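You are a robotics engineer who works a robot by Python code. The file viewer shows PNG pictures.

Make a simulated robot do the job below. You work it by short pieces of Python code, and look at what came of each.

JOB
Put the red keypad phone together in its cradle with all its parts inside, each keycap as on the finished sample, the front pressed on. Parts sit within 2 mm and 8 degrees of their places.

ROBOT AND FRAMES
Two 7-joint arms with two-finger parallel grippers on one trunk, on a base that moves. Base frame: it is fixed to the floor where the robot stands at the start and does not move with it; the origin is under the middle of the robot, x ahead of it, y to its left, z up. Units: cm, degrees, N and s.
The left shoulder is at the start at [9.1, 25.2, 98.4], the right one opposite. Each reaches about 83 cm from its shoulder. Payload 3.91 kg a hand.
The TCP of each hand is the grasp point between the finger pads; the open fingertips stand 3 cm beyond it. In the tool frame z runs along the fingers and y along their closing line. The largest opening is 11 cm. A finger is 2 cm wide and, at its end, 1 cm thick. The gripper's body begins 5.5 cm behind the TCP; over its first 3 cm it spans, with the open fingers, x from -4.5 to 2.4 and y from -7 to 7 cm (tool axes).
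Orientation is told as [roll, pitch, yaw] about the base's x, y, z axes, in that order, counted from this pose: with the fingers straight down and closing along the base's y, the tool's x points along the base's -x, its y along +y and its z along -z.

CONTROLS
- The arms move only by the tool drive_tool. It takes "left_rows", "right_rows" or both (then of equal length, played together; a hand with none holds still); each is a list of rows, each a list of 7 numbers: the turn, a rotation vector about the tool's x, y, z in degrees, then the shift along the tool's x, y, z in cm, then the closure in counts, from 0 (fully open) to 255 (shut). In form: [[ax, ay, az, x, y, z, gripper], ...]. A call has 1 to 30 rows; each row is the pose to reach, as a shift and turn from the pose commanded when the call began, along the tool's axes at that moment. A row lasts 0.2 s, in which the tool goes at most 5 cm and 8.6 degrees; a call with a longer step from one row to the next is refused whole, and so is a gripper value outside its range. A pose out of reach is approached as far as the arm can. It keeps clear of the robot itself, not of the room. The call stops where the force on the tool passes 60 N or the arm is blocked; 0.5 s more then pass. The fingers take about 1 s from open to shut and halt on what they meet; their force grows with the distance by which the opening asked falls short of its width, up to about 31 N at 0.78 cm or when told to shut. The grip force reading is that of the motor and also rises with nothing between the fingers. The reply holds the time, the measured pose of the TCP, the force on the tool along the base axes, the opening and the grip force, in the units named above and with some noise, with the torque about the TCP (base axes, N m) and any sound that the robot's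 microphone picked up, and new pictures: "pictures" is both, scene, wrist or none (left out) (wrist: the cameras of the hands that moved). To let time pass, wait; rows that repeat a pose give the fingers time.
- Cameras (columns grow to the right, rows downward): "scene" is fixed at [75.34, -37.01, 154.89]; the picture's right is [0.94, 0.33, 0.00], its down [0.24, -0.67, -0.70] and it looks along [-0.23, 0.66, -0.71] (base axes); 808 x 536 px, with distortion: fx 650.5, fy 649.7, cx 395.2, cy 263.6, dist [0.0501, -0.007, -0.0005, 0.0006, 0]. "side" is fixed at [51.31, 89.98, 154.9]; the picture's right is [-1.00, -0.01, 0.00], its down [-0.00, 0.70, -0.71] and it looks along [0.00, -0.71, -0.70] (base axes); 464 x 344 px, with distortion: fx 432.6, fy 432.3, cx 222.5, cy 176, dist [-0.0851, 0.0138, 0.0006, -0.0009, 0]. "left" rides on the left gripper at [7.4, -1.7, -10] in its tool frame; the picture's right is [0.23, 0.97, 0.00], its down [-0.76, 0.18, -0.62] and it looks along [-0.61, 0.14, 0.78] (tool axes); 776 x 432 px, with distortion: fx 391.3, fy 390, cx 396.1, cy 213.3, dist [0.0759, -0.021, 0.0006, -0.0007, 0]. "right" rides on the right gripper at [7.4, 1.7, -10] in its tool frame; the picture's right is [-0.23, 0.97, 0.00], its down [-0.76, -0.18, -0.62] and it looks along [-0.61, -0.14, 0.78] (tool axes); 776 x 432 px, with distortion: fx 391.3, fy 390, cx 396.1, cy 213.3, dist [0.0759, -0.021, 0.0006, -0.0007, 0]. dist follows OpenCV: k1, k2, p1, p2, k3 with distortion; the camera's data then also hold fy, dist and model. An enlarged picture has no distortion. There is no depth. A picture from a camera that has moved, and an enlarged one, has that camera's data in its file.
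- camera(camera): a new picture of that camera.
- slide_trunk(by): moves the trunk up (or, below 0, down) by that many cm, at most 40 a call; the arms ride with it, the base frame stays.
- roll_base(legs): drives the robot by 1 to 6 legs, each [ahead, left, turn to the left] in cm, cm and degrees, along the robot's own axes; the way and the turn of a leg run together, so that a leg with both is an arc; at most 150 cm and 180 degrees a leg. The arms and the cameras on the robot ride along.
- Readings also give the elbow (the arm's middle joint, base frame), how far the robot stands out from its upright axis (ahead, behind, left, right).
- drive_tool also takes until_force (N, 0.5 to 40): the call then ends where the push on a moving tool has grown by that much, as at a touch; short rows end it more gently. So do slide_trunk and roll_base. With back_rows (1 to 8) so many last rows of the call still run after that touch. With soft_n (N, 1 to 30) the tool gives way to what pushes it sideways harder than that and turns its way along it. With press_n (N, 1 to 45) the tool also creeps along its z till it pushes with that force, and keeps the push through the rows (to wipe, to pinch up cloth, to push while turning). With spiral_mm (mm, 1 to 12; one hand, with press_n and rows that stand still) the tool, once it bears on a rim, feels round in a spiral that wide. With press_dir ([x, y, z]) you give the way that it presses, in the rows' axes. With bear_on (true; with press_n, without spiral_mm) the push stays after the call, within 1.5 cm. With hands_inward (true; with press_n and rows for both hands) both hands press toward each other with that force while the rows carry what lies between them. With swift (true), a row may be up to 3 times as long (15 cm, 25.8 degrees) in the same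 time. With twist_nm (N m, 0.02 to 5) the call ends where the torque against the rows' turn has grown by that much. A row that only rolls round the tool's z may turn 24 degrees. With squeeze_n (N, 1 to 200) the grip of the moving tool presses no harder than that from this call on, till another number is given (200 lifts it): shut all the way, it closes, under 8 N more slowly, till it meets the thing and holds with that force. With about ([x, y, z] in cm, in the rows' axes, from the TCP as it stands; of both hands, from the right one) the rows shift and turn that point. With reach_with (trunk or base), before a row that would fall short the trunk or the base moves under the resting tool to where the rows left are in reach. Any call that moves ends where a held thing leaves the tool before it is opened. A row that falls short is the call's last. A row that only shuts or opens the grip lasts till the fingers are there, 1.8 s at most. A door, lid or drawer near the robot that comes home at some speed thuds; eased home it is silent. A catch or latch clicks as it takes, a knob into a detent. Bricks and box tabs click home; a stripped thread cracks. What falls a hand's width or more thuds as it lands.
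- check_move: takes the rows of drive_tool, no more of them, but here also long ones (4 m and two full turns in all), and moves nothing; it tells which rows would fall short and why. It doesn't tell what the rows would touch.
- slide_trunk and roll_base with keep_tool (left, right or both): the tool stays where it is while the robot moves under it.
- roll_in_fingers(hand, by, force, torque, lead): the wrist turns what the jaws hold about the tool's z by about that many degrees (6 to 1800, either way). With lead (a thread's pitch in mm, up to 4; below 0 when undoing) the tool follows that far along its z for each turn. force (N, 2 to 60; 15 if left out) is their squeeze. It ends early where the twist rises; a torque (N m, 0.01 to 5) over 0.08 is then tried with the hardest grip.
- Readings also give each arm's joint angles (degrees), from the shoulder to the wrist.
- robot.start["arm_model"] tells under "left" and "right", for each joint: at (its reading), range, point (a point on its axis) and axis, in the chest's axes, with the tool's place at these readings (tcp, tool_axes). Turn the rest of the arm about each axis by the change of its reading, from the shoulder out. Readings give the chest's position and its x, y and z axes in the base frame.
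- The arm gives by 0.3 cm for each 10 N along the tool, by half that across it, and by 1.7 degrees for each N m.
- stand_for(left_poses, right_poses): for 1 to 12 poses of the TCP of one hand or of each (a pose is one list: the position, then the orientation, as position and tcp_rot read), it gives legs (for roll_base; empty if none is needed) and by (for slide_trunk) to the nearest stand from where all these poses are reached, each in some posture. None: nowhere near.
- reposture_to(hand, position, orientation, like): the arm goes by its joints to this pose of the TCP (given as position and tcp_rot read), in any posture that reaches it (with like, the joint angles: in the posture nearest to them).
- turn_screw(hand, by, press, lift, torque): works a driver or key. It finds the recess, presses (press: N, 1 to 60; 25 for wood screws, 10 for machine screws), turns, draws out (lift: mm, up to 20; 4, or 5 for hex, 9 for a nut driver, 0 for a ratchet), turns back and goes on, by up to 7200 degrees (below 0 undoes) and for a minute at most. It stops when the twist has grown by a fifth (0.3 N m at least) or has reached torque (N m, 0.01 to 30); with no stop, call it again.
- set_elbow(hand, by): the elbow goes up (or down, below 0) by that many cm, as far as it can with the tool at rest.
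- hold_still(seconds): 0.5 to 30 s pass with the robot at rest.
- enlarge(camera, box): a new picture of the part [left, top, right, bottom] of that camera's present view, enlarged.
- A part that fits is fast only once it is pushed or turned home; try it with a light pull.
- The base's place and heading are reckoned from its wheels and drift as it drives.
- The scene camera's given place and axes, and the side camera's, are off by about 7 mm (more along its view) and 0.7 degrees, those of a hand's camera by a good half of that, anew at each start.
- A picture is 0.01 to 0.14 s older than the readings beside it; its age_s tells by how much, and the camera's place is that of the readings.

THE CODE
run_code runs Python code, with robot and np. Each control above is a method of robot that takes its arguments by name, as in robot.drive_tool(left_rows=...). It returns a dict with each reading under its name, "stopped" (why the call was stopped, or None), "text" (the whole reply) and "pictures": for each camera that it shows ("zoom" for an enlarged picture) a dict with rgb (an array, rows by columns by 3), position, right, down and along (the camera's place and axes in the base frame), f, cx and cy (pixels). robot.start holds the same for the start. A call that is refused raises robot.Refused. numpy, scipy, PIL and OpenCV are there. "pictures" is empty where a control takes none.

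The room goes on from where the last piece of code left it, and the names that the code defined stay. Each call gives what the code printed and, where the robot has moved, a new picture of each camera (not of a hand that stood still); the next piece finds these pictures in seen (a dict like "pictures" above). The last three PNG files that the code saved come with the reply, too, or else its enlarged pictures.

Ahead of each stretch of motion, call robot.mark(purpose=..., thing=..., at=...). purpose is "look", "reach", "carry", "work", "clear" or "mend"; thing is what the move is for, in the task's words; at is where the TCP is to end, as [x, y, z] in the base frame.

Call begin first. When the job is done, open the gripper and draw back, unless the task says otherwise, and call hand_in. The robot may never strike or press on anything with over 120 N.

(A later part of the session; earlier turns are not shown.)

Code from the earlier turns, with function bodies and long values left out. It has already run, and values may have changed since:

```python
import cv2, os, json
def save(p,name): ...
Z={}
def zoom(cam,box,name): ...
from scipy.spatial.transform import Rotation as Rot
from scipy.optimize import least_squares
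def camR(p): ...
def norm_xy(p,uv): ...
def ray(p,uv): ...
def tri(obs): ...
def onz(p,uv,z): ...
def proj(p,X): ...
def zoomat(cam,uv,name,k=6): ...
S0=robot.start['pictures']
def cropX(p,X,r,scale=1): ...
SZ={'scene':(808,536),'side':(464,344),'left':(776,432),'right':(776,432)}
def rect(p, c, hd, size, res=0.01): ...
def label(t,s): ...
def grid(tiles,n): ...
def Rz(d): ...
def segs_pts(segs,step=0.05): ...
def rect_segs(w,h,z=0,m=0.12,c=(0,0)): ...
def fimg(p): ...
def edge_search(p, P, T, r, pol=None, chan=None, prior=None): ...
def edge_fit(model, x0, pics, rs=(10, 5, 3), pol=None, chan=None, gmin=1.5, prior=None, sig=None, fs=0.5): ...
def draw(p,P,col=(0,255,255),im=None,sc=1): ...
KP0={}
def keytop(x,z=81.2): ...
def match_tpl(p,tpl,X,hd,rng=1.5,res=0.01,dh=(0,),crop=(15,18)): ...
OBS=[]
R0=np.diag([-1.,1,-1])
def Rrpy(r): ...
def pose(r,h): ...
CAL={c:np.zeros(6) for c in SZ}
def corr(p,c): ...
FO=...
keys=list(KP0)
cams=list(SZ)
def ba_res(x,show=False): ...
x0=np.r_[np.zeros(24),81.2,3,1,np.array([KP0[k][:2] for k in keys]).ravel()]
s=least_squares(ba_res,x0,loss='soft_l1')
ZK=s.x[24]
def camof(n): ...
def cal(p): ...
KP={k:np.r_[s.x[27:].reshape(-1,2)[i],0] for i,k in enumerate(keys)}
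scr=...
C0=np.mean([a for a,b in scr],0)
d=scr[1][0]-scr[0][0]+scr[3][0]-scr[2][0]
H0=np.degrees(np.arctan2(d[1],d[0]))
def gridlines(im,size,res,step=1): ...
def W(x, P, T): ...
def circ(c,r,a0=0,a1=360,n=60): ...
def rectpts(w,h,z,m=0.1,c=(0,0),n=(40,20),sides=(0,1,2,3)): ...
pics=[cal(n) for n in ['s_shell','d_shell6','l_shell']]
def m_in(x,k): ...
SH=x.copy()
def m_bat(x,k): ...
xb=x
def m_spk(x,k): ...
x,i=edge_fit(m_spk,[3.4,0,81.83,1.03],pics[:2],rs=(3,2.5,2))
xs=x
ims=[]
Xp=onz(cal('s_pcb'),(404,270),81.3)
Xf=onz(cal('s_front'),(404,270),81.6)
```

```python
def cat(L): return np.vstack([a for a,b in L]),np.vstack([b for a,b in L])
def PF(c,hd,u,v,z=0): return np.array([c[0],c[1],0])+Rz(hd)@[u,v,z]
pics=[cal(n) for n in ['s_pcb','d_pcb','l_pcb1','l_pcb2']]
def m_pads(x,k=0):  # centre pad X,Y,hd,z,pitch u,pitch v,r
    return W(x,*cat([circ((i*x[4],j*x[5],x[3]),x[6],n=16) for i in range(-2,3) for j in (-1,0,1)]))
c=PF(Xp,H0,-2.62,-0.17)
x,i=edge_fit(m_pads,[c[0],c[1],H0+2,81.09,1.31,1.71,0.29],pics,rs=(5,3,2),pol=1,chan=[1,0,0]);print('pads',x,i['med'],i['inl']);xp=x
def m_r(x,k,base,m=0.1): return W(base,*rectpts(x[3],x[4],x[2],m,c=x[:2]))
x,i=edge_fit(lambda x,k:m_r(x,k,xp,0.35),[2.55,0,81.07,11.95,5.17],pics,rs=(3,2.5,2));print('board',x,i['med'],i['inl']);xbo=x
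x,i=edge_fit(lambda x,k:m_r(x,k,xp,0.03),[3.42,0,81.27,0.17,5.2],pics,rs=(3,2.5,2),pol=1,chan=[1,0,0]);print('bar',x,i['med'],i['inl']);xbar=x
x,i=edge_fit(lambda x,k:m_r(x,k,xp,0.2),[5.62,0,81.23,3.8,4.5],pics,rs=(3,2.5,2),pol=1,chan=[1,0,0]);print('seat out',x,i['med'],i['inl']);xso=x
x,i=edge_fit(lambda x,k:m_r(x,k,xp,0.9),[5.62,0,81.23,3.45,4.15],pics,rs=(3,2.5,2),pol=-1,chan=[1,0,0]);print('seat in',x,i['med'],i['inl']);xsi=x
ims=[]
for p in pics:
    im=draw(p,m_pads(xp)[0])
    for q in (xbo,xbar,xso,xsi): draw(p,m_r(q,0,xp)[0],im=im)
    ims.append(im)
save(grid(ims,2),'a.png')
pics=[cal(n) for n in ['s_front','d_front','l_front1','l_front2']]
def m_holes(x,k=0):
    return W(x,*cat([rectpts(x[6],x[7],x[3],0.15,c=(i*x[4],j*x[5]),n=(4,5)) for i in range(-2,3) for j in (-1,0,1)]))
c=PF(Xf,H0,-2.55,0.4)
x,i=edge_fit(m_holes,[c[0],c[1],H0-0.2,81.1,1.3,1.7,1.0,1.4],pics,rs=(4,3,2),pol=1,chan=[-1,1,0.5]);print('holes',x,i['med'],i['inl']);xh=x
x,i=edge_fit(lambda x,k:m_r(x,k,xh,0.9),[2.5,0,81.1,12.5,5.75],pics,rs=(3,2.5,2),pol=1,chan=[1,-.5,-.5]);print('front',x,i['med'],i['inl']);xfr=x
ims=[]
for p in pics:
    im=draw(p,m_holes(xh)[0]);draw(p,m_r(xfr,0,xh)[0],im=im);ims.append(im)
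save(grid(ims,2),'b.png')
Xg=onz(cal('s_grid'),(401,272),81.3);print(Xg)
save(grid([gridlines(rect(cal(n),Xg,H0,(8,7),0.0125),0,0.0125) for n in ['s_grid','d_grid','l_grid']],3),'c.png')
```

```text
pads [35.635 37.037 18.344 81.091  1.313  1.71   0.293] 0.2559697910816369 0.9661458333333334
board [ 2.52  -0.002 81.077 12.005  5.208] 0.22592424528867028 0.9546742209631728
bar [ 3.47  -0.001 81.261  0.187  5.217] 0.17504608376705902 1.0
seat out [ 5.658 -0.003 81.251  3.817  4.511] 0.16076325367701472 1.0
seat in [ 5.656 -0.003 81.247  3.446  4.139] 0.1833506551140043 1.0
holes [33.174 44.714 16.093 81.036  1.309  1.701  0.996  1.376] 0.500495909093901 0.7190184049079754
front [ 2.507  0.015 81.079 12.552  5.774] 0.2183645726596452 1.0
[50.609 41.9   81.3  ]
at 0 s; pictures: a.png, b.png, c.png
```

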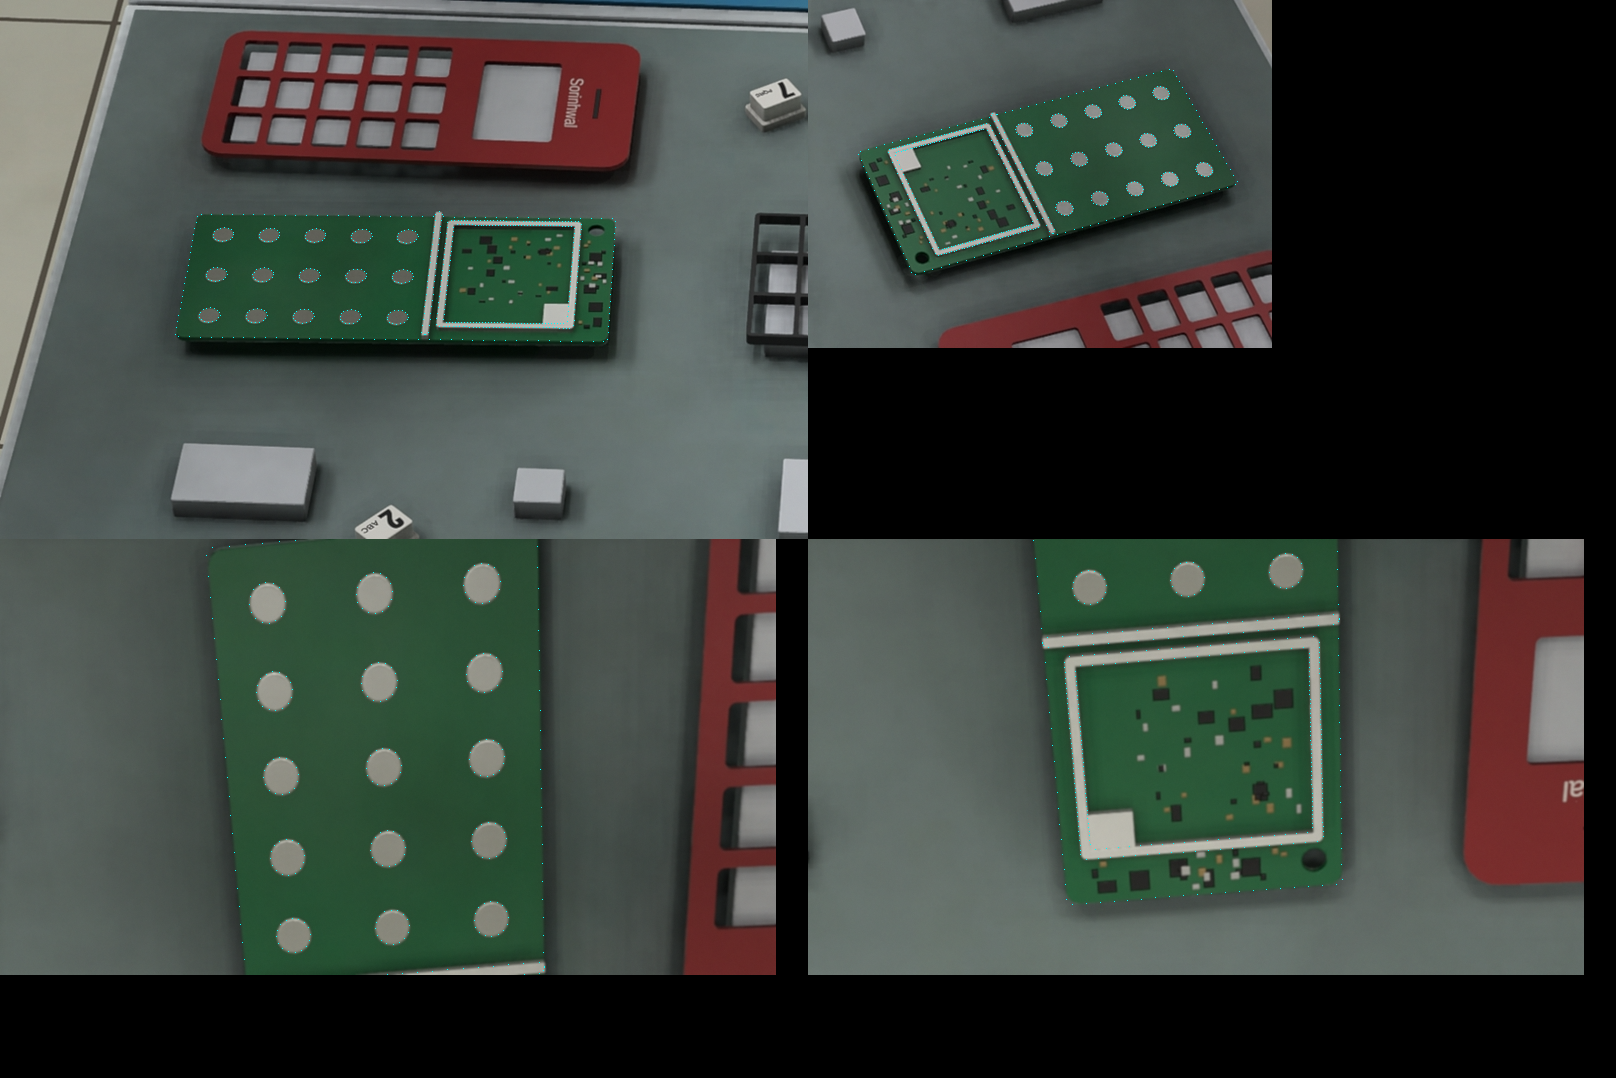

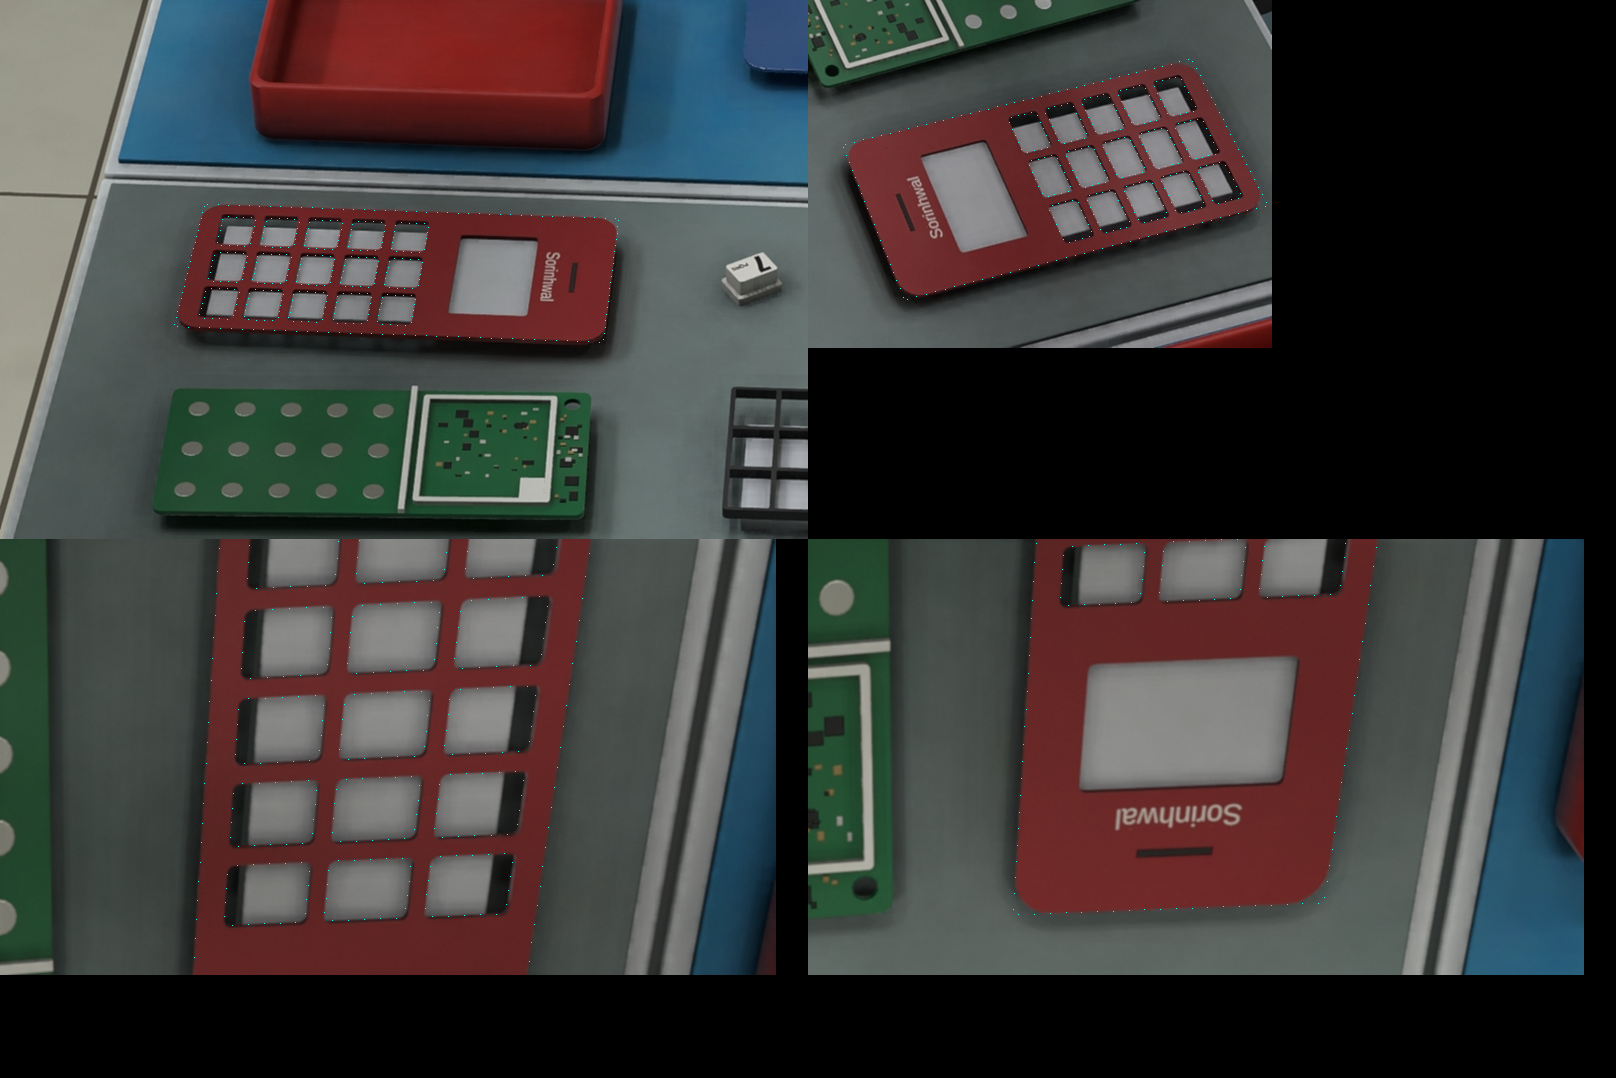

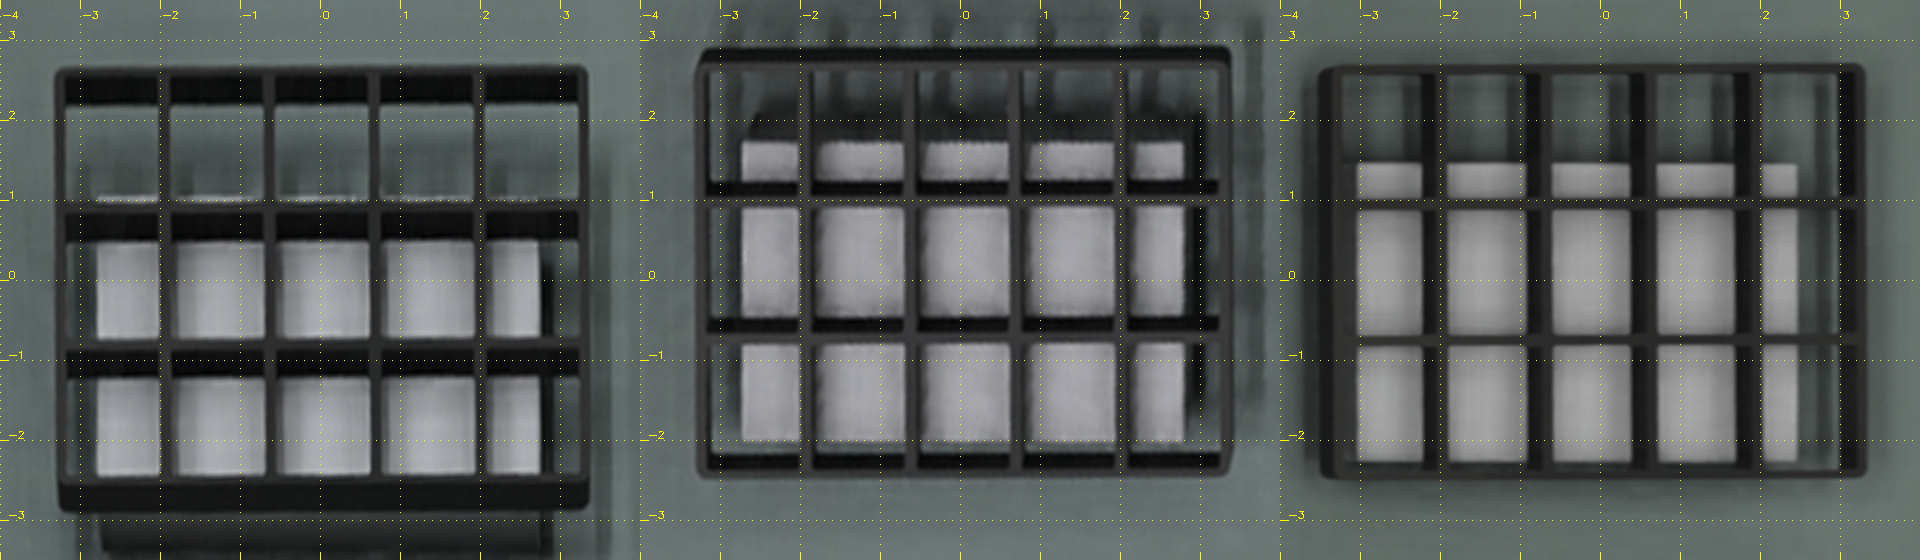

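```python
pics=[cal(n) for n in ['s_grid','d_grid','l_grid']]
c=PF(Xg,H0,0.02,0.09)
def m_gout(x,k):
    return W(x,*rectpts(x[4],x[5],x[3],0.25,sides=[(1,2,3),(0,3),(0,1,2)][k]))
x,i=edge_fit(m_gout,[c[0],c[1],H0,81.27,6.65,5.2],pics,rs=(3,2,2),pol=-1);print('grid',x,i['med'],i['inl']);xg=x
x,i=edge_fit(lambda x,k:W(xg,*rectpts(xg[4],xg[5],x[0],0.25,sides=[(0,),(2,),(3,)][k])),[80.94],pics,rs=(3,2,2),pol=-1);print('grid bottom',x,i['med'],i['inl'])
for n,uv in [('d_lcd',(118,252)),('d_spk',(100,226)),('d_bat',(129,189))]:
    zoomat('side',uv,n)['cam']='side'
Xl=onz(cal('s_lcd6'),(404,270),80.6);Xs=onz(cal('s_spk'),(404,266),80.6);Xb=onz(cal('s_bat'),(404,272),80.6);print(Xl,Xs,Xb)
save(grid([gridlines(rect(cal(n),X,H0,(7,7),0.0135),0,0.0135) for n,X in [('s_lcd6',Xl),('s_spk',Xs),('s_bat',Xb),('d_lcd',Xl),('d_spk',Xs),('d_bat',Xb)]],3),'a.png')
save(grid([gridlines(rect(cal(n),np.r_[KP[k][:2],ZK],KP[k][2],(3.4,3.4),0.008),0,0.008,0.5) for n,k in [('sk_4','4'),('sidek_4','4'),('sk_*','*'),('sidek_*','*'),('sk_6','6'),('rightk_6','6'),('rightk_#','#'),('leftk_2','2')]],4),'b.png')
```

```text
grid [50.603 42.007 16.542 81.261  6.685  5.205] 0.07495006220803356 1.0
grid bottom [80.937] 0.12302733331313034 1.0
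[72.672 38.688 80.6  ] [77.878 31.393 80.6  ] [73.221 20.642 80.6  ]
at 0 s; pictures: a.png, b.png
```

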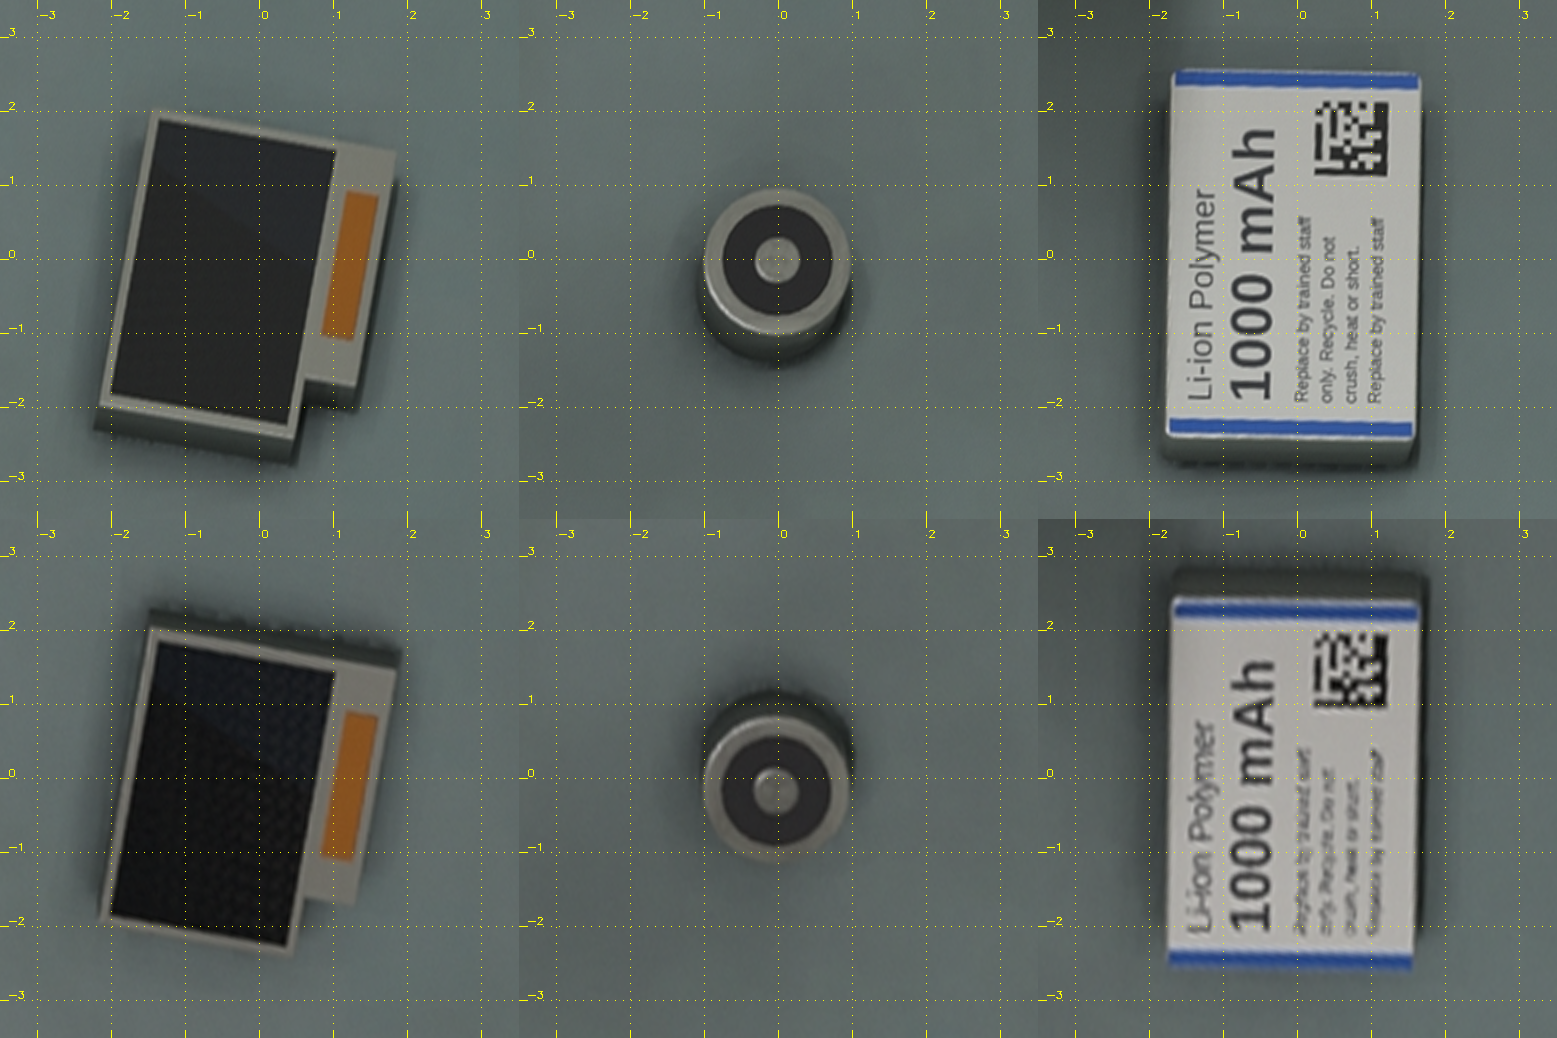

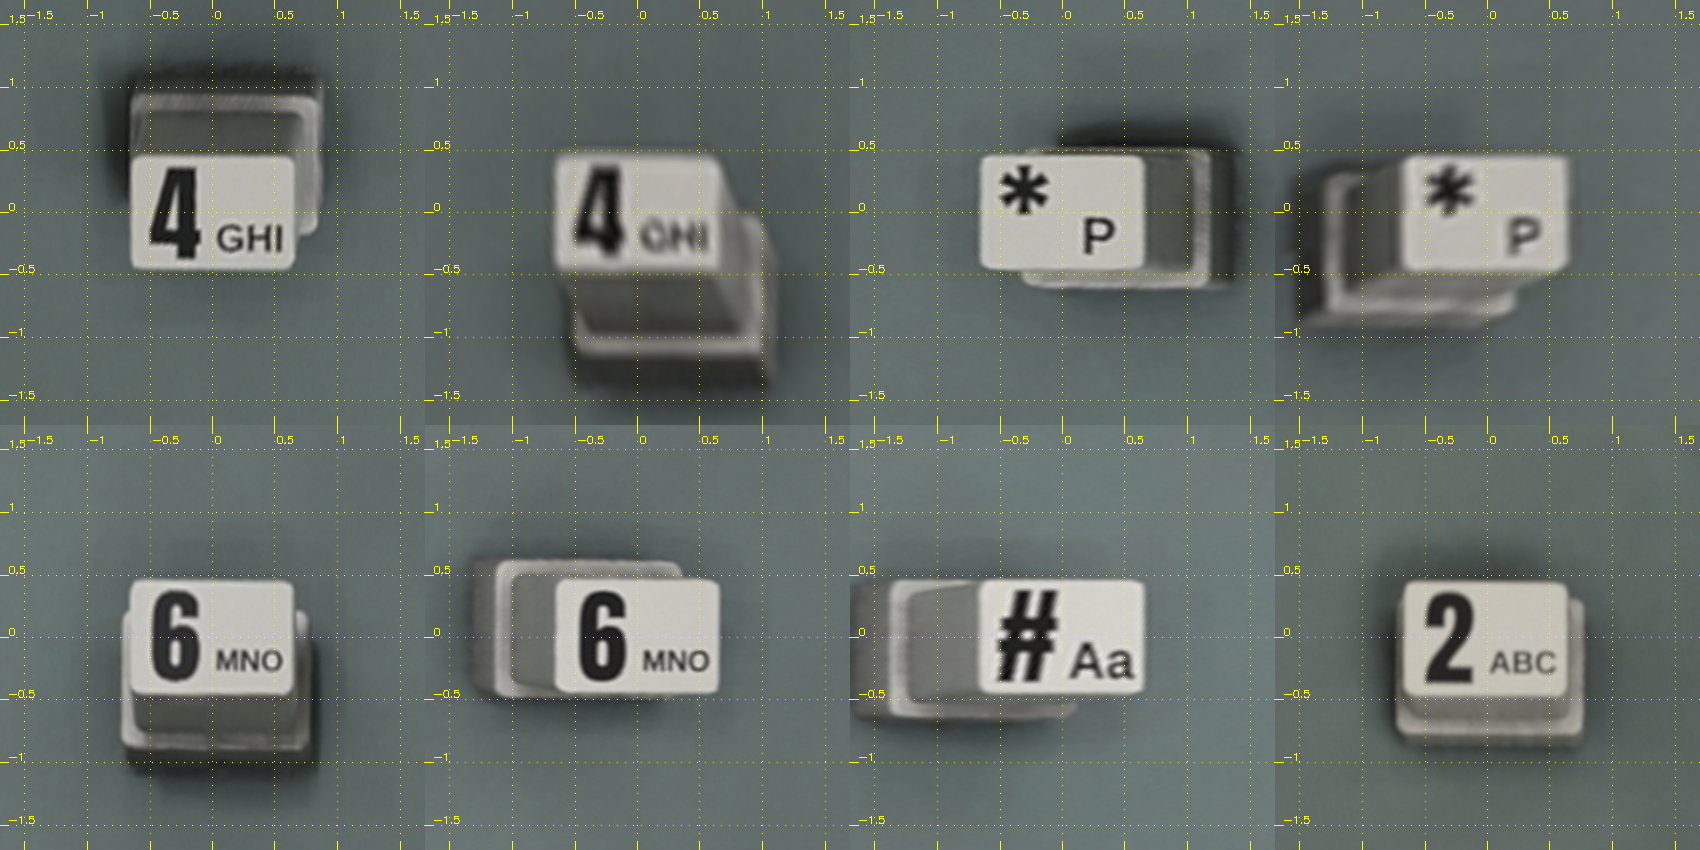

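```python
c=PF(Xb,H0,-0.05,0.0)
x,i=edge_fit(lambda x,k:W(x,*rectpts(x[4],x[5],x[3],0.3)),[c[0],c[1],H0-0.8+90,80.69,4.95,3.35],[cal('s_bat'),cal('d_bat')],rs=(3,2,2),pol=1,chan=[0,0,1]);print('battery',x,i['med'],i['inl']);XBAT=x
c=PF(Xs,H0,-0.02,-0.08)
x,i=edge_fit(lambda x,k:circ(x[:3],x[3]),[c[0],c[1],80.69,0.74],[cal('s_spk'),cal('d_spk')],rs=(3,2,2),pol=-1);print('spk',x,i['med'],i['inl']);XSPK=x
x,i=edge_fit(lambda x,k:circ(XSPK[:3],x[0]),[0.98],[cal('s_spk'),cal('d_spk')],rs=(3,2,2),pol=1);print('spk r',x,i['med'],i['inl'])
def lcd_pts(x,k=0):
    w,h=x[4]/2,x[5]/2;z=x[3]
    P,T,_=segs_pts([((-w+.1,-h,z),(w-.9,-h,z)),((w,-h+.8,z),(w,h-.1,z)),((w-.1,h,z),(-w+.1,h,z)),((-w,h-.1,z),(-w,-h+.1,z))][:],0.1) if False else (None,None,None)
    L=[]
    for a,b in [((-w+.1,-h,z),(w-.9,-h,z)),((w,-h+.8,z),(w,h-.1,z)),((w-.1,h,z),(-w+.1,h,z)),((-w,h-.1,z),(-w,-h+.1,z))]:
        a,b=np.array(a),np.array(b);L.append((a+np.linspace(0,1,30)[:,None]*(b-a),np.tile((b-a)/np.linalg.norm(b-a),(30,1))))
    return W(x,*cat(L))
c=PF(Xl,H0,-0.15,-0.24)
x,i=edge_fit(lcd_pts,[c[0],c[1],H0-10,80.6,3.36,4.05],[cal('s_lcd6'),cal('d_lcd')],rs=(3,2,2),pol=1);print('lcd',x,i['med'],i['inl']);XLCD=x
for n in S0:S0[n]['cam']=n
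zoom('scene',[370,225,520,350],'s_smp')['cam']='scene';zoom('side',[130,145,230,225],'d_smp')['cam']='side'
save(grid([Z['s_smp']['rgb'],cv2.resize(Z['d_smp']['rgb'],None,fx=1.5,fy=1.5)],2),'a.png')
for uv in [(196,496),(286,178),(676,520),(590,186)]:print('table',onz(cal(S0['scene']),uv,80.2))
for uv in [(116,512),(190,535),(205,505)]:print('foot',onz(cal(S0['scene']),uv,0))
zoom('scene',[0,260,400,536],'s_base');zoom('side',[250,0,464,344],'d_base')
```

```text
battery [ 73.154  20.625 105.341  80.68    4.993   3.365] 0.1514084461052444 1.0
spk [77.866 31.294 80.69   0.743] 0.05151964690331441 1.0
spk r [0.985] 0.49790611194404827 0.9914529914529915
lcd [72.594 38.401  6.257 80.597  3.372  4.085] 0.10772844562939879 1.0
table [ 41.803 -11.113  80.2  ]
table [24.954 47.427 80.2  ]
table [94.977  4.565 80.2  ]
table [78.029 63.462 80.2  ]
foot [-10.308   7.062   0.   ]
foot [9.337 7.909 0.   ]
foot [ 8.845 15.294  0.   ]
at 0 s; pictures: a.png, s_base.png, d_base.png
```

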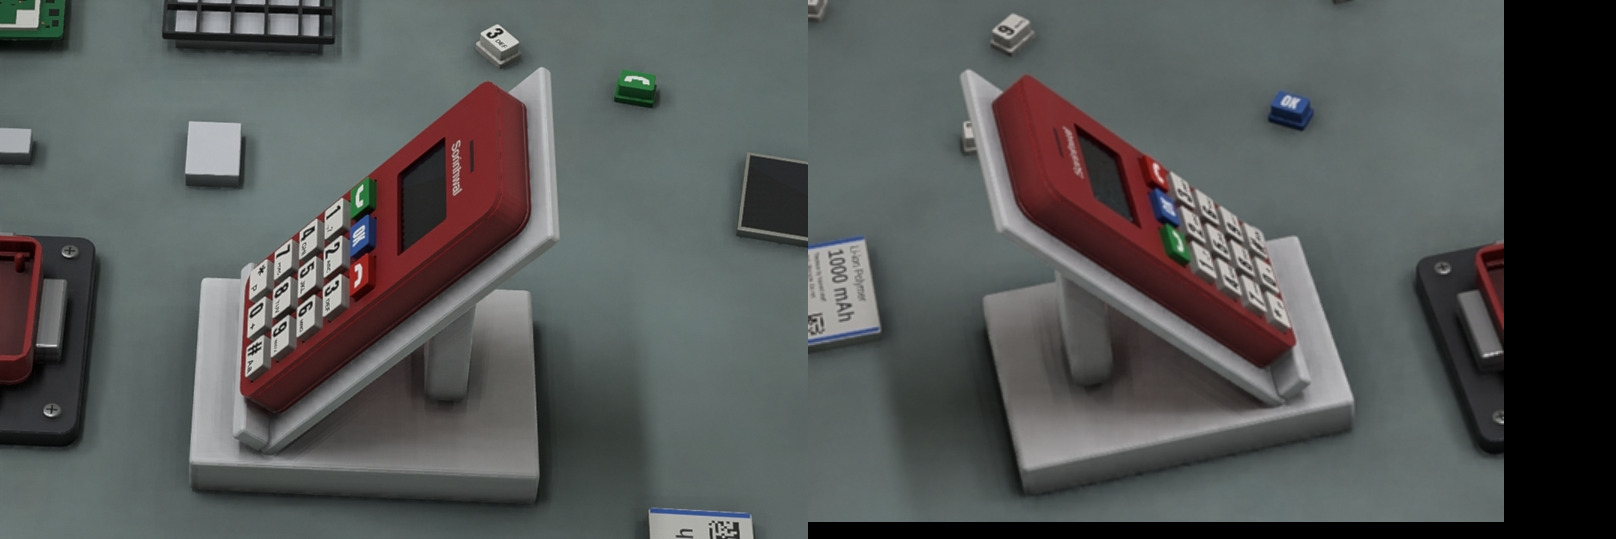

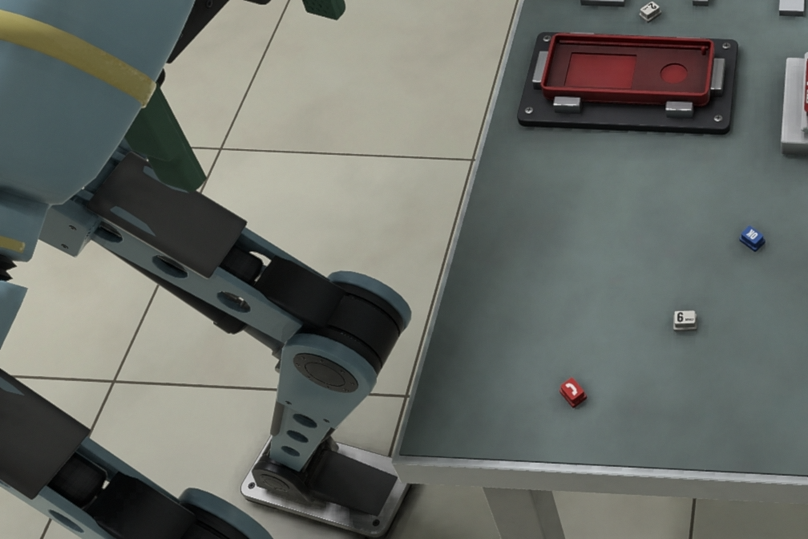

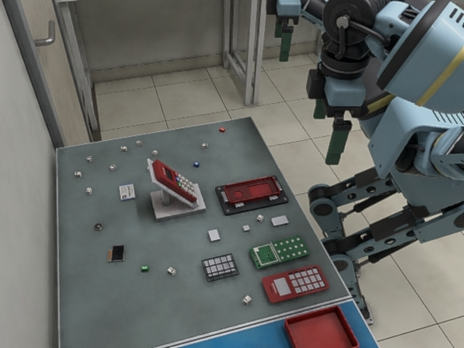

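```python
for a,b in [((544,69),((1002-808)/1.5,233/1.5)),((558,241),((964-808)/1.5,71/1.5)),((192,462),((1298-808)/1.5,238/1.5)),((538,474),((984-808)/1.5,298/1.5))]:
    X,e=tri([(cal('s_smp'),a),(cal('d_smp'),b)]);print(X,e[0],Rz(-SH[2])@(X-[SH[0],SH[1],0]))
HP=SH[2]
def ph(u,v,z): return PF(SH,HP,u,v,z)
def toph(X): return Rz(-HP)@(np.asarray(X,float)-[SH[0],SH[1],0])
def wrap(a): return (a+180)%360-180
def P6(X,yaw): return [float(X[0]),float(X[1]),float(X[2]),0,0,float(wrap(yaw))]
def kpose(k,py): return P6(np.r_[KP[k][:2],84],py-wrap(HP-90-KP[k][2]))
for py in (HP,HP+90):
  Rr=[kpose(k,py) for k in ['4','5','*','red']]+[P6(ph(-5.1,0,86),py),P6(ph(-5.1,0,92),py),P6(ph(0,0,86),py)]
  print(robot.stand_for(right_poses=Rr)['text'])
for py in (HP,HP-90):
  Ll=[P6(np.r_[XSPK[:2],83.5],HP),P6(np.r_[XLCD[:2],83.5],6-90),kpose('green',py),P6(ph(-5.1,0,86),py),P6(ph(-5.1,0,92),py),P6(ph(0,0,86),HP),P6(ph(-0.5,25.4,84),HP)]
  print(robot.stand_for(left_poses=Ll)['text'])
  print(robot.stand_for(left_poses=Ll,right_poses=Rr)['text'])
```

```text
[64.549 29.295 92.593] 0.008153688779768903 [22.864  1.842 92.593]
[66.73  21.954 92.65 ] 0.07327178422092018 [22.924 -5.816 92.65 ]
[56.226 18.664 81.633] 0.05672510764102021 [11.92  -6.066 81.633]
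[67.2   21.877 81.722] 0.022768874869393465 [23.354 -6.02  81.722]
legs: [[30.0, -37.5, 0.0], [0.0, 0.0, 90.0]]
by: 0.0
legs: [[15.0, -15.0, 0.0], [0.0, 0.0, 90.0]]
by: -20.0
legs: [[15.0, -15.0, 0.0], [0.0, 0.0, -30.0]]
by: -10.0
legs: None
by: None
legs: [[15.0, -15.0, 0.0], [0.0, 0.0, -30.0]]
by: -10.0
legs: None
by: None
at 0 s; pictures: scene, side
```

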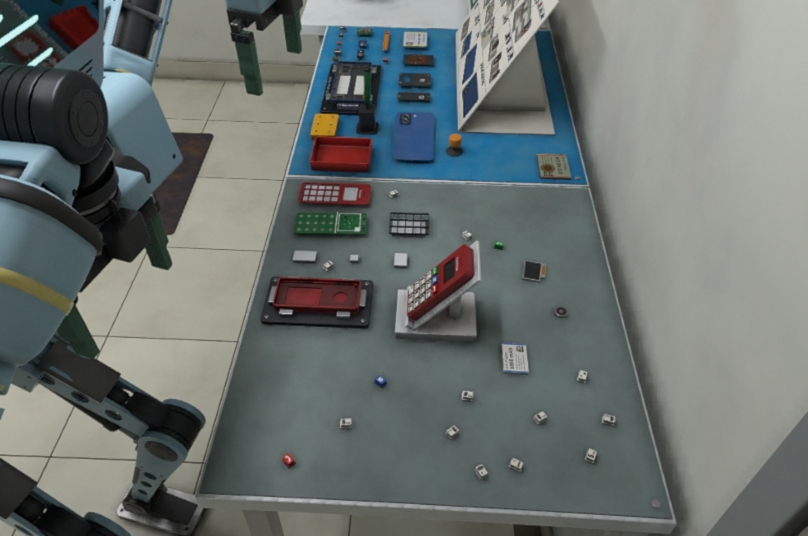

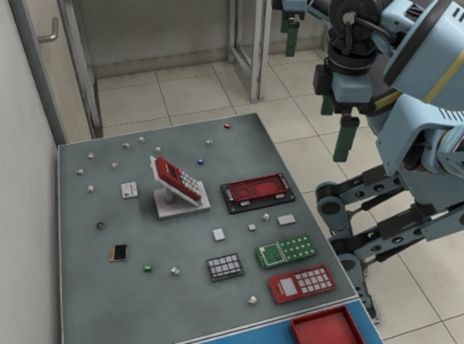

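```python
AM=robot.start['arm_model']
def fk_chest(h,q):
    m=AM[h];T=np.eye(4);pts=[]
    for j in range(7):
        a=np.array(m['axis'][j]);a/=np.linalg.norm(a);p=np.array(m['point'][j]);R=Rot.from_rotvec(a*np.radians(q[j]-m['at'][j])).as_matrix()
        pts.append((T[:3,:3]@p+T[:3,3],T[:3,:3]@a))
        M=np.eye(4);M[:3,:3]=R;M[:3,3]=p-R@p;T=T@M
    A=np.array(m['tool_axes']).T;u,s_,vt=np.linalg.svd(A);A=u@vt
    return T[:3,:3]@np.array(m['tcp'])+T[:3,3],T[:3,:3]@A,pts
CH0=(np.array(robot.start['chest position']),np.array(robot.start['chest axes']).T)
t,R,_=fk_chest('left',AM['left']['at']);print(CH0[1]@t+CH0[0],CH0[1]@R)
def Ryaw(y): return Rz(y)@R0
def rows_from(t0,R0_,poses,g=0):
    out=[]
    for i,(t,R) in enumerate(poses):
        out.append([float(v) for v in np.r_[Rot.from_matrix(R0_.T@R).as_rotvec(degrees=True),R0_.T@(np.asarray(t,float)-t0),g[i] if hasattr(g,'__len__') else g]])
    return out
tl,Rl=pose(robot.start,'left');tr_,Rr_=pose(robot.start,'right')
for X,y in [((30,0,86),0),((26,0,86),0),((22,0,86),0),((26,0,92),0),((26,0,86),90),((26,0,86),-90),((68,25,84),0),((72,25,84),0),((70,25,84),100)]:
    r=robot.check_move(left_rows=rows_from(tl,Rl,[((33,20,92),Ryaw(y/2)),(X,Ryaw(y))]));print(X,y,r['text'])
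print(r.keys())
```

```text
[ 33.176  35.18  112.525] [[-1.    -0.002  0.001]
 [-0.002  1.    -0.   ]
 [-0.001 -0.    -1.   ]]
(30, 0, 86) 0 left hand would fall short: row 2 (row 2: the arm would meet the robot's body; short by 21.1 cm and 0.0 degrees; the last pose is in reach with the trunk moved by 5.0 cm; with reach_with the robot looks for a place from which the rows are in reach)
(26, 0, 86) 0 left hand would fall short: row 2 (row 2: the arm would meet the robot's body; short by 22.1 cm and 0.0 degrees; the last pose is in reach with the trunk moved by 5.0 cm; with reach_with the robot looks for a place from which the rows are in reach)
(22, 0, 86) 0 left hand would fall short: row 2 (row 2: the arm would meet the robot's body; short by 23.7 cm and 0.0 degrees; the last pose is in reach with the trunk moved by 15.0 cm; with reach_with the robot looks for a place from which the rows are in reach)
(26, 0, 92) 0 left hand would fall short: row 2 (row 2: the arm would meet the robot's body; short by 21.2 cm and 0.0 degrees; the last pose is in reach with the trunk moved by 10.0 cm; with reach_with the robot looks for a place from which the rows are in reach)
(26, 0, 86) 90 left hand would fall short: row 2 (row 2: joint 2, 7 at its end (1 is at the shoulder); short by 11.7 cm and 24.0 degrees; the last pose is in reach with the trunk moved by 5.0 cm; with reach_with the robot looks for a place from which the rows are in reach)
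(26, 0, 86) -90 left hand would fall short: row 2 (row 2: joint 2 at its end (1 is at the shoulder); short by 11.7 cm and 25.0 degrees; the last pose is in reach with the trunk moved by 5.0 cm; with reach_with the robot looks for a place from which the rows are in reach)
(68, 25, 84) 0 left hand would fall short: row 2 (row 2: joint 2 at its end (1 is at the shoulder); short by 3.6 cm and 0.0 degrees; another posture of the arm reaches the last pose; with reach_with the robot looks for a place from which the rows are in reach)
(72, 25, 84) 0 left hand would fall short: row 2 (row 2: joint 2 at its end (1 is at the shoulder); short by 8.3 cm and 0.0 degrees; another posture of the arm reaches the last pose; with reach_with the robot looks for a place from which the rows are in reach)
(70, 25, 84) 100 left hand would fall short: row 2 (row 2: joint 2 at its end (1 is at the shoulder); short by 6.0 cm and 8.0 degrees; another posture of the arm reaches the last pose; with reach_with the robot looks for a place from which the rows are in reach)
dict_keys(['stopped', 'text', 'left hand would fall short', 'pictures'])
at 0 s; pictures: scene, side
```

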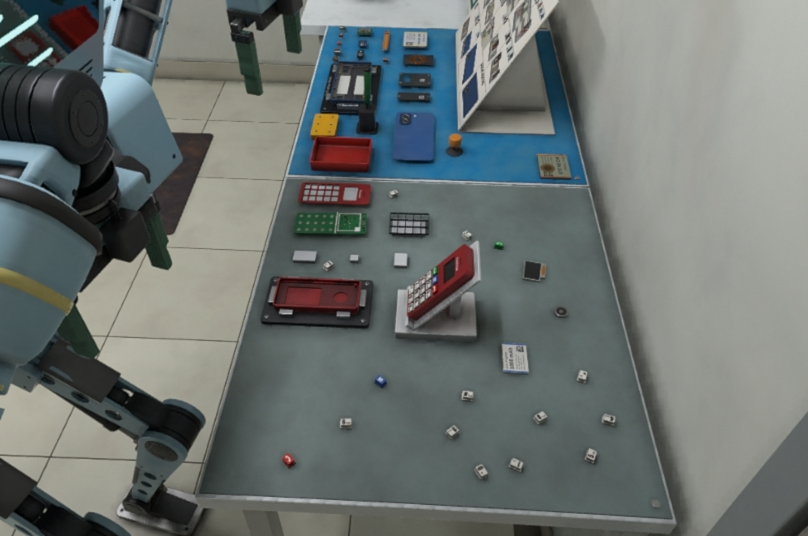

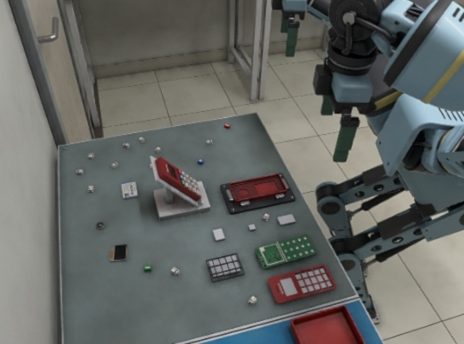

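```python
def ik(h,t,R,q0,it=60,wnull=0.15):
    q=np.array(q0,float);rg=np.array(AM[h]['range']);mid=rg.mean(1);half=(rg[:,1]-rg[:,0])/2
    for n in range(it):
        p,A,pts=fk_chest(h,q)
        e=np.r_[t-p,Rot.from_matrix(R@A.T).as_rotvec()*20]
        J=np.array([np.r_[np.cross(a,p-o),a*20] for o,a in pts]).T
        ne=np.linalg.norm(e)
        if ne>8:e*=8/ne
        Ji=J.T@np.linalg.inv(J@J.T+0.5*np.eye(6));dq=Ji@e
        x=(q-mid)/half;g=-np.sign(x)*np.abs(x)**5/half*100
        if n<it-8: dq+=(np.eye(7)-np.linalg.pinv(J)@J)@g*wnull
        q=np.clip(q+np.degrees(np.clip(dq,-.2,.2)),rg[:,0],rg[:,1])
    p,A,pts=fk_chest(h,q)
    return q,np.linalg.norm(t-p)+np.linalg.norm(Rot.from_matrix(R@A.T).as_rotvec())*20,np.minimum(q-rg[:,0],rg[:,1]-q),pts
def chest_at(base,hd,cx,cz,pitch):
    Rb=Rz(hd);Rp=Rot.from_euler('y',pitch,degrees=True).as_matrix()
    return np.r_[base[:2],0]+Rb@[cx,0,cz],Rb@Rp
def solve(h,X,yaw,CH,q0): 
    return ik(h,CH[1].T@(np.asarray(X,float)-CH[0]),CH[1].T@Ryaw(yaw),q0)
tg={'pad':ph(-5.1,-1.7,86),'padhi':ph(-5.1,-1.7,93),'spkseat':ph(3.4,0,85),'4':np.r_[KP['4'][:2],83.8],'red':np.r_[KP['red'][:2],83.8],'redhi':np.r_[KP['red'][:2],90],'lcd':np.r_[XLCD[:2],83.4],'spk':np.r_[XSPK[:2],83.4],'spkhi':np.r_[XSPK[:2],97],'green':np.r_[KP['green'][:2],83.8],'7':np.r_[KP['7'][:2],83.8],'front':ph(-.5,25.4,84)}
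for (cx,cz,pitch) in [(5,112,22),(3,118,12)]:
  for Su,Sv,th in [(-19,-23,30),(-18,-21,15)]:
    Sx=ph(Su,Sv,0);hd=HP+th;base=Sx-Rz(hd)@[cx+2,-25.2,0]
    CH=chest_at(base,hd,cx,cz,pitch);print('---',cx,cz,pitch,Su,Sv,th,base,hd)
    for n,X in tg.items():
        q,e,mg,pts=solve('right',X,hd,CH,[100,30,-50,90,-57,100,-60])
        print(n,np.round(q),round(e,2),'minmargin',round(mg[:6].min()),'elbow',np.round(CH[1]@pts[3][0]+CH[0]))
```

```text
--- 5 112 22 -19 -23 30 [8.201 6.259 0.   ] 46.0891707616432
pad [ 108.   39. -101.  143. -103.   84.  -76.] 0.0 minmargin 1 elbow [ 64.   1. 109.]
padhi [119.  40. -95. 144. -87.  85. -76.] 0.04 minmargin 0 elbow [ 64.   0. 114.]
spkseat [ 105.   45.  -97.  129. -101.   84.  -95.] 0.0 minmargin 15 elbow [ 64.  -3. 108.]
4 [ 102.   51.  -89.   54.  -91.   81. -172.] 1.7 minmargin 34 elbow [ 64.  -6. 107.]
red [  50.  108.  -62.  144. -113.   61. -124.] 9.81 minmargin 0 elbow [ 53. -31. 119.]
redhi [  63.  116.  -58.  144.  -94.   67. -133.] 12.72 minmargin 0 elbow [ 49. -33. 122.]
lcd [ 104.   20.  -92.   44.  -92.   82. -156.] 0.0 minmargin 33 elbow [ 59.  11. 107.]
spk [ 104.   31.  -91.   50.  -92.   82. -161.] 0.0 minmargin 33 elbow [ 62.   5. 107.]
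spkhi [ 118.   32.  -94.   52.  -85.   93. -160.] 0.0 minmargin 22 elbow [ 63.   5. 114.]
green [ 105.   16.  -93.   51.  -92.   82. -145.] 0.0 minmargin 33 elbow [ 58.  13. 107.]
7 [ 106.    1.  -97.   63.  -92.   81. -117.] 0.0 minmargin 24 elbow [ 52.  19. 108.]
front [108.  -0. -99.  81. -93.  81. -98.] 0.0 minmargin 23 elbow [ 52.  20. 108.]
--- 5 112 22 -18 -21 15 [12.609 13.989  0.   ] 31.0891707616432
pad [ 111.   26. -105.  144. -104.   83.  -58.] 2.69 minmargin 0 elbow [ 64.   2. 110.]
padhi [122.  27. -96. 144. -87.  82. -59.] 4.13 minmargin 0 elbow [ 64.   1. 116.]
spkseat [ 108.   33. -101.  133. -102.   82.  -78.] 0.0 minmargin 11 elbow [ 65.  -2. 109.]
4 [ 104.   40.  -91.   59.  -92.   82. -161.] 0.0 minmargin 33 elbow [ 65.  -6. 107.]
red [  52.  100.  -60.  144. -113.   70. -119.] 10.53 minmargin 0 elbow [ 48. -33. 115.]
redhi [  60.  108.  -51.  144.  -95.   72. -125.] 13.47 minmargin 0 elbow [ 45. -34. 119.]
lcd [ 105.   11.  -94.   54.  -92.   81. -137.] 0.0 minmargin 34 elbow [ 62.  10. 107.]
spk [ 105.   21.  -94.   58.  -92.   81. -143.] 0.0 minmargin 34 elbow [ 64.   4. 107.]
spkhi [ 119.   22.  -96.   60.  -83.   91. -143.] 0.0 minmargin 24 elbow [ 64.   4. 115.]
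green [ 106.    7.  -96.   60.  -92.   81. -126.] 0.0 minmargin 30 elbow [ 60.  12. 107.]
7 [106. -10. -98.  71. -93.  82. -98.] 0.0 minmargin 13 elbow [ 54.  20. 107.]
front [106. -12. -99.  88. -95.  82. -79.] 0.0 minmargin 11 elbow [ 54.  21. 108.]
--- 3 118 12 -19 -23 30 [9.588 7.7   0.   ] 46.0891707616432
pad [  87.   39. -104.  138. -116.   84.  -78.] 0.0 minmargin 6 elbow [ 63.  -0. 110.]
padhi [ 100.   39. -102.  143. -101.   84.  -75.] 0.0 minmargin 1 elbow [ 64.   1. 116.]
spkseat [  86.   44.  -98.  125. -111.   81.  -96.] 0.0 minmargin 19 elbow [ 64.  -3. 110.]
4 [  86.   47.  -88.   48.  -92.   75. -172.] 2.61 minmargin 40 elbow [ 64.  -5. 111.]
red [  37.   98.  -71.  144. -127.   61. -119.] 2.95 minmargin 0 elbow [ 55. -29. 119.]
redhi [  42.  108.  -64.  144. -113.   62. -125.] 9.83 minmargin 0 elbow [ 53. -31. 125.]
lcd [  88.   16.  -91.   36.  -94.   77. -160.] 0.0 minmargin 34 elbow [ 58.  12. 110.]
spk [  88.   28.  -90.   43.  -94.   76. -164.] 0.0 minmargin 39 elbow [ 61.   6. 110.]
spkhi [ 102.   33.  -93.   53.  -88.   87. -160.] 0.0 minmargin 28 elbow [ 63.   4. 117.]
green [  89.   14.  -93.   45.  -95.   77. -148.] 0.0 minmargin 37 elbow [ 57.  14. 110.]
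7 [  89.   -1.  -97.   58.  -97.   77. -120.] 0.0 minmargin 22 elbow [ 51.  20. 110.]
front [  90.   -1. -100.   77. -100.   78. -100.] 0.0 minmargin 22 elbow [ 51.  20. 110.]
--- 3 118 12 -18 -21 15 [14.322 15.022  0.   ] 31.0891707616432
pad [  89.   27. -110.  142. -118.   84.  -61.] 0.0 minmargin 2 elbow [ 64.   1. 110.]
padhi [ 103.   26. -105.  144. -102.   81.  -58.] 3.15 minmargin 0 elbow [ 64.   2. 117.]
spkseat [  88.   33. -104.  129. -113.   81.  -80.] 0.0 minmargin 15 elbow [ 64.  -2. 110.]
4 [  87.   37.  -90.   53.  -94.   76. -163.] 0.0 minmargin 39 elbow [ 64.  -5. 110.]
red [  40.   91.  -71.  144. -127.   68. -116.] 3.8 minmargin 0 elbow [ 50. -32. 116.]
redhi [  45.  100.  -63.  144. -114.   70. -119.] 10.58 minmargin 0 elbow [ 48. -33. 121.]
lcd [  89.    9.  -94.   48.  -96.   77. -139.] 0.0 minmargin 32 elbow [ 60.  11. 110.]
spk [  89.   19.  -93.   52.  -95.   76. -146.] 0.0 minmargin 39 elbow [ 63.   6. 110.]
spkhi [ 103.   23.  -95.   61.  -87.   86. -142.] 0.0 minmargin 29 elbow [ 64.   4. 118.]
green [  89.    5.  -96.   55.  -97.   77. -128.] 0.0 minmargin 28 elbow [ 59.  13. 110.]
7 [  88.  -11.  -99.   67. -101.   79. -100.] 0.0 minmargin 12 elbow [ 53.  20. 109.]
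front [  87.  -12. -101.   84. -104.   81.  -81.] 0.0 minmargin 11 elbow [ 53.  20. 109.]
at 0 s; pictures: none, as the robot has not moved
```

```python
q=np.array(AM['right']['at'])
for a in (2,15,25,35,50,130,140,144):
    q[3]=a;_,_,pts=fk_chest('right',q);print(a,np.linalg.norm(pts[5][0]-pts[1][0]).round(1),end='; ')
print()
tg['redhi']=np.r_[KP['red'][:2],87];tg['padhi']=ph(-5.1,-1.7,90)
for (cx,cz,pitch) in [(1,125,4)]:
  for Su,Sv,th in [(-21.5,-21,25),(-22,-20,15)]:
    Sx=ph(Su,Sv,0);hd=HP+th;base=Sx-Rz(hd)@[cx+2,-25.2,0]
    CH=chest_at(base,hd,cx,cz,pitch);print('---',cx,cz,pitch,Su,Sv,th,base,hd)
    for n,X in tg.items():
        q,e,mg,pts=solve('right',X,hd-20,CH,[80,30,-70,90,-80,80,-60])
        print(n,np.round(q),round(e,2),'minmargin',round(mg[:6].min()),'elbow',np.round(CH[1]@pts[3][0]+CH[0]))
```

```text
2 64.1; 15 64.2; 25 63.8; 35 62.8; 50 60.6; 130 32.6; 140 27.6; 144 25.6; 
--- 1 125 4 -21.5 -21 25 [ 9.43  12.075  0.   ] 41.0891707616432
pad [  67.   41. -104.  131. -127.   81.  -64.] 0.0 minmargin 13 elbow [ 59.  -4. 112.]
padhi [  73.   41. -105.  135. -121.   82.  -61.] 0.0 minmargin 9 elbow [ 60.  -3. 115.]
spkseat [  69.   42. -100.  117. -120.   76.  -80.] 0.0 minmargin 27 elbow [ 59.  -4. 113.]
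4 [  72.   25.  -84.    8.  -90.   70. -172.] 3.18 minmargin 6 elbow [ 58.   6. 113.]
red [  37.   88.  -84.  133. -132.   56. -102.] 0.0 minmargin 11 elbow [ 52. -28. 121.]
redhi [  40.   92.  -83.  137. -128.   59. -103.] 0.0 minmargin 7 elbow [ 51. -29. 123.]
lcd [  73.   -6.  -85.    2.  -94.   67. -152.] 7.72 minmargin 0 elbow [ 47.  20. 114.]
spk [  73.   19.  -90.   20.  -94.   69. -149.] 10.04 minmargin 18 elbow [ 56.   9. 113.]
spkhi [  86.   24.  -92.   41.  -91.   81. -143.] 0.0 minmargin 34 elbow [ 59.   7. 121.]
green [  73.   -4.  -81.   11. -105.   71. -144.] 0.04 minmargin 9 elbow [ 48.  20. 113.]
7 [  73.   -6.  -97.   49. -104.   73. -102.] 0.0 minmargin 17 elbow [ 47.  20. 113.]
front [  72.   -3. -101.   72. -108.   75.  -81.] 0.0 minmargin 20 elbow [ 48.  19. 112.]
--- 1 125 4 -22 -20 15 [11.914 15.907  0.   ] 31.0891707616432
pad [  68.   35. -108.  131. -128.   82.  -57.] 0.0 minmargin 13 elbow [ 58.  -5. 111.]
padhi [  75.   34. -108.  136. -122.   83.  -54.] 0.0 minmargin 8 elbow [ 59.  -4. 114.]
spkseat [  70.   35. -103.  117. -120.   77.  -72.] 0.0 minmargin 27 elbow [ 59.  -5. 112.]
4 [  72.   21.  -86.   13.  -95.   71. -157.] 8.06 minmargin 11 elbow [ 58.   4. 113.]
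red [  41.   83.  -85.  132. -130.   61. -100.] 0.0 minmargin 12 elbow [ 48. -30. 119.]
redhi [  44.   86.  -83.  136. -126.   64. -101.] 0.0 minmargin 8 elbow [ 48. -31. 121.]
lcd [  73.  -14.  -89.    7.  -92.   69. -149.] 13.13 minmargin 5 elbow [ 47.  20. 113.]
spk [  74.   -7.  -85.    2.  -95.   68. -153.] 6.6 minmargin 0 elbow [ 50.  18. 114.]
spkhi [  87.   15.  -93.   40.  -91.   82. -135.] 0.0 minmargin 33 elbow [ 58.   8. 121.]
green [  73.  -10.  -91.   17.  -99.   71. -131.] 0.0 minmargin 13 elbow [ 49.  19. 113.]
7 [  71.  -13.  -98.   51. -107.   74.  -92.] 0.0 minmargin 10 elbow [ 47.  20. 112.]
front [  69.  -10. -102.   74. -112.   77.  -71.] 0.0 minmargin 13 elbow [ 48.  18. 111.]
at 0 s; pictures: none, as the robot has not moved
```

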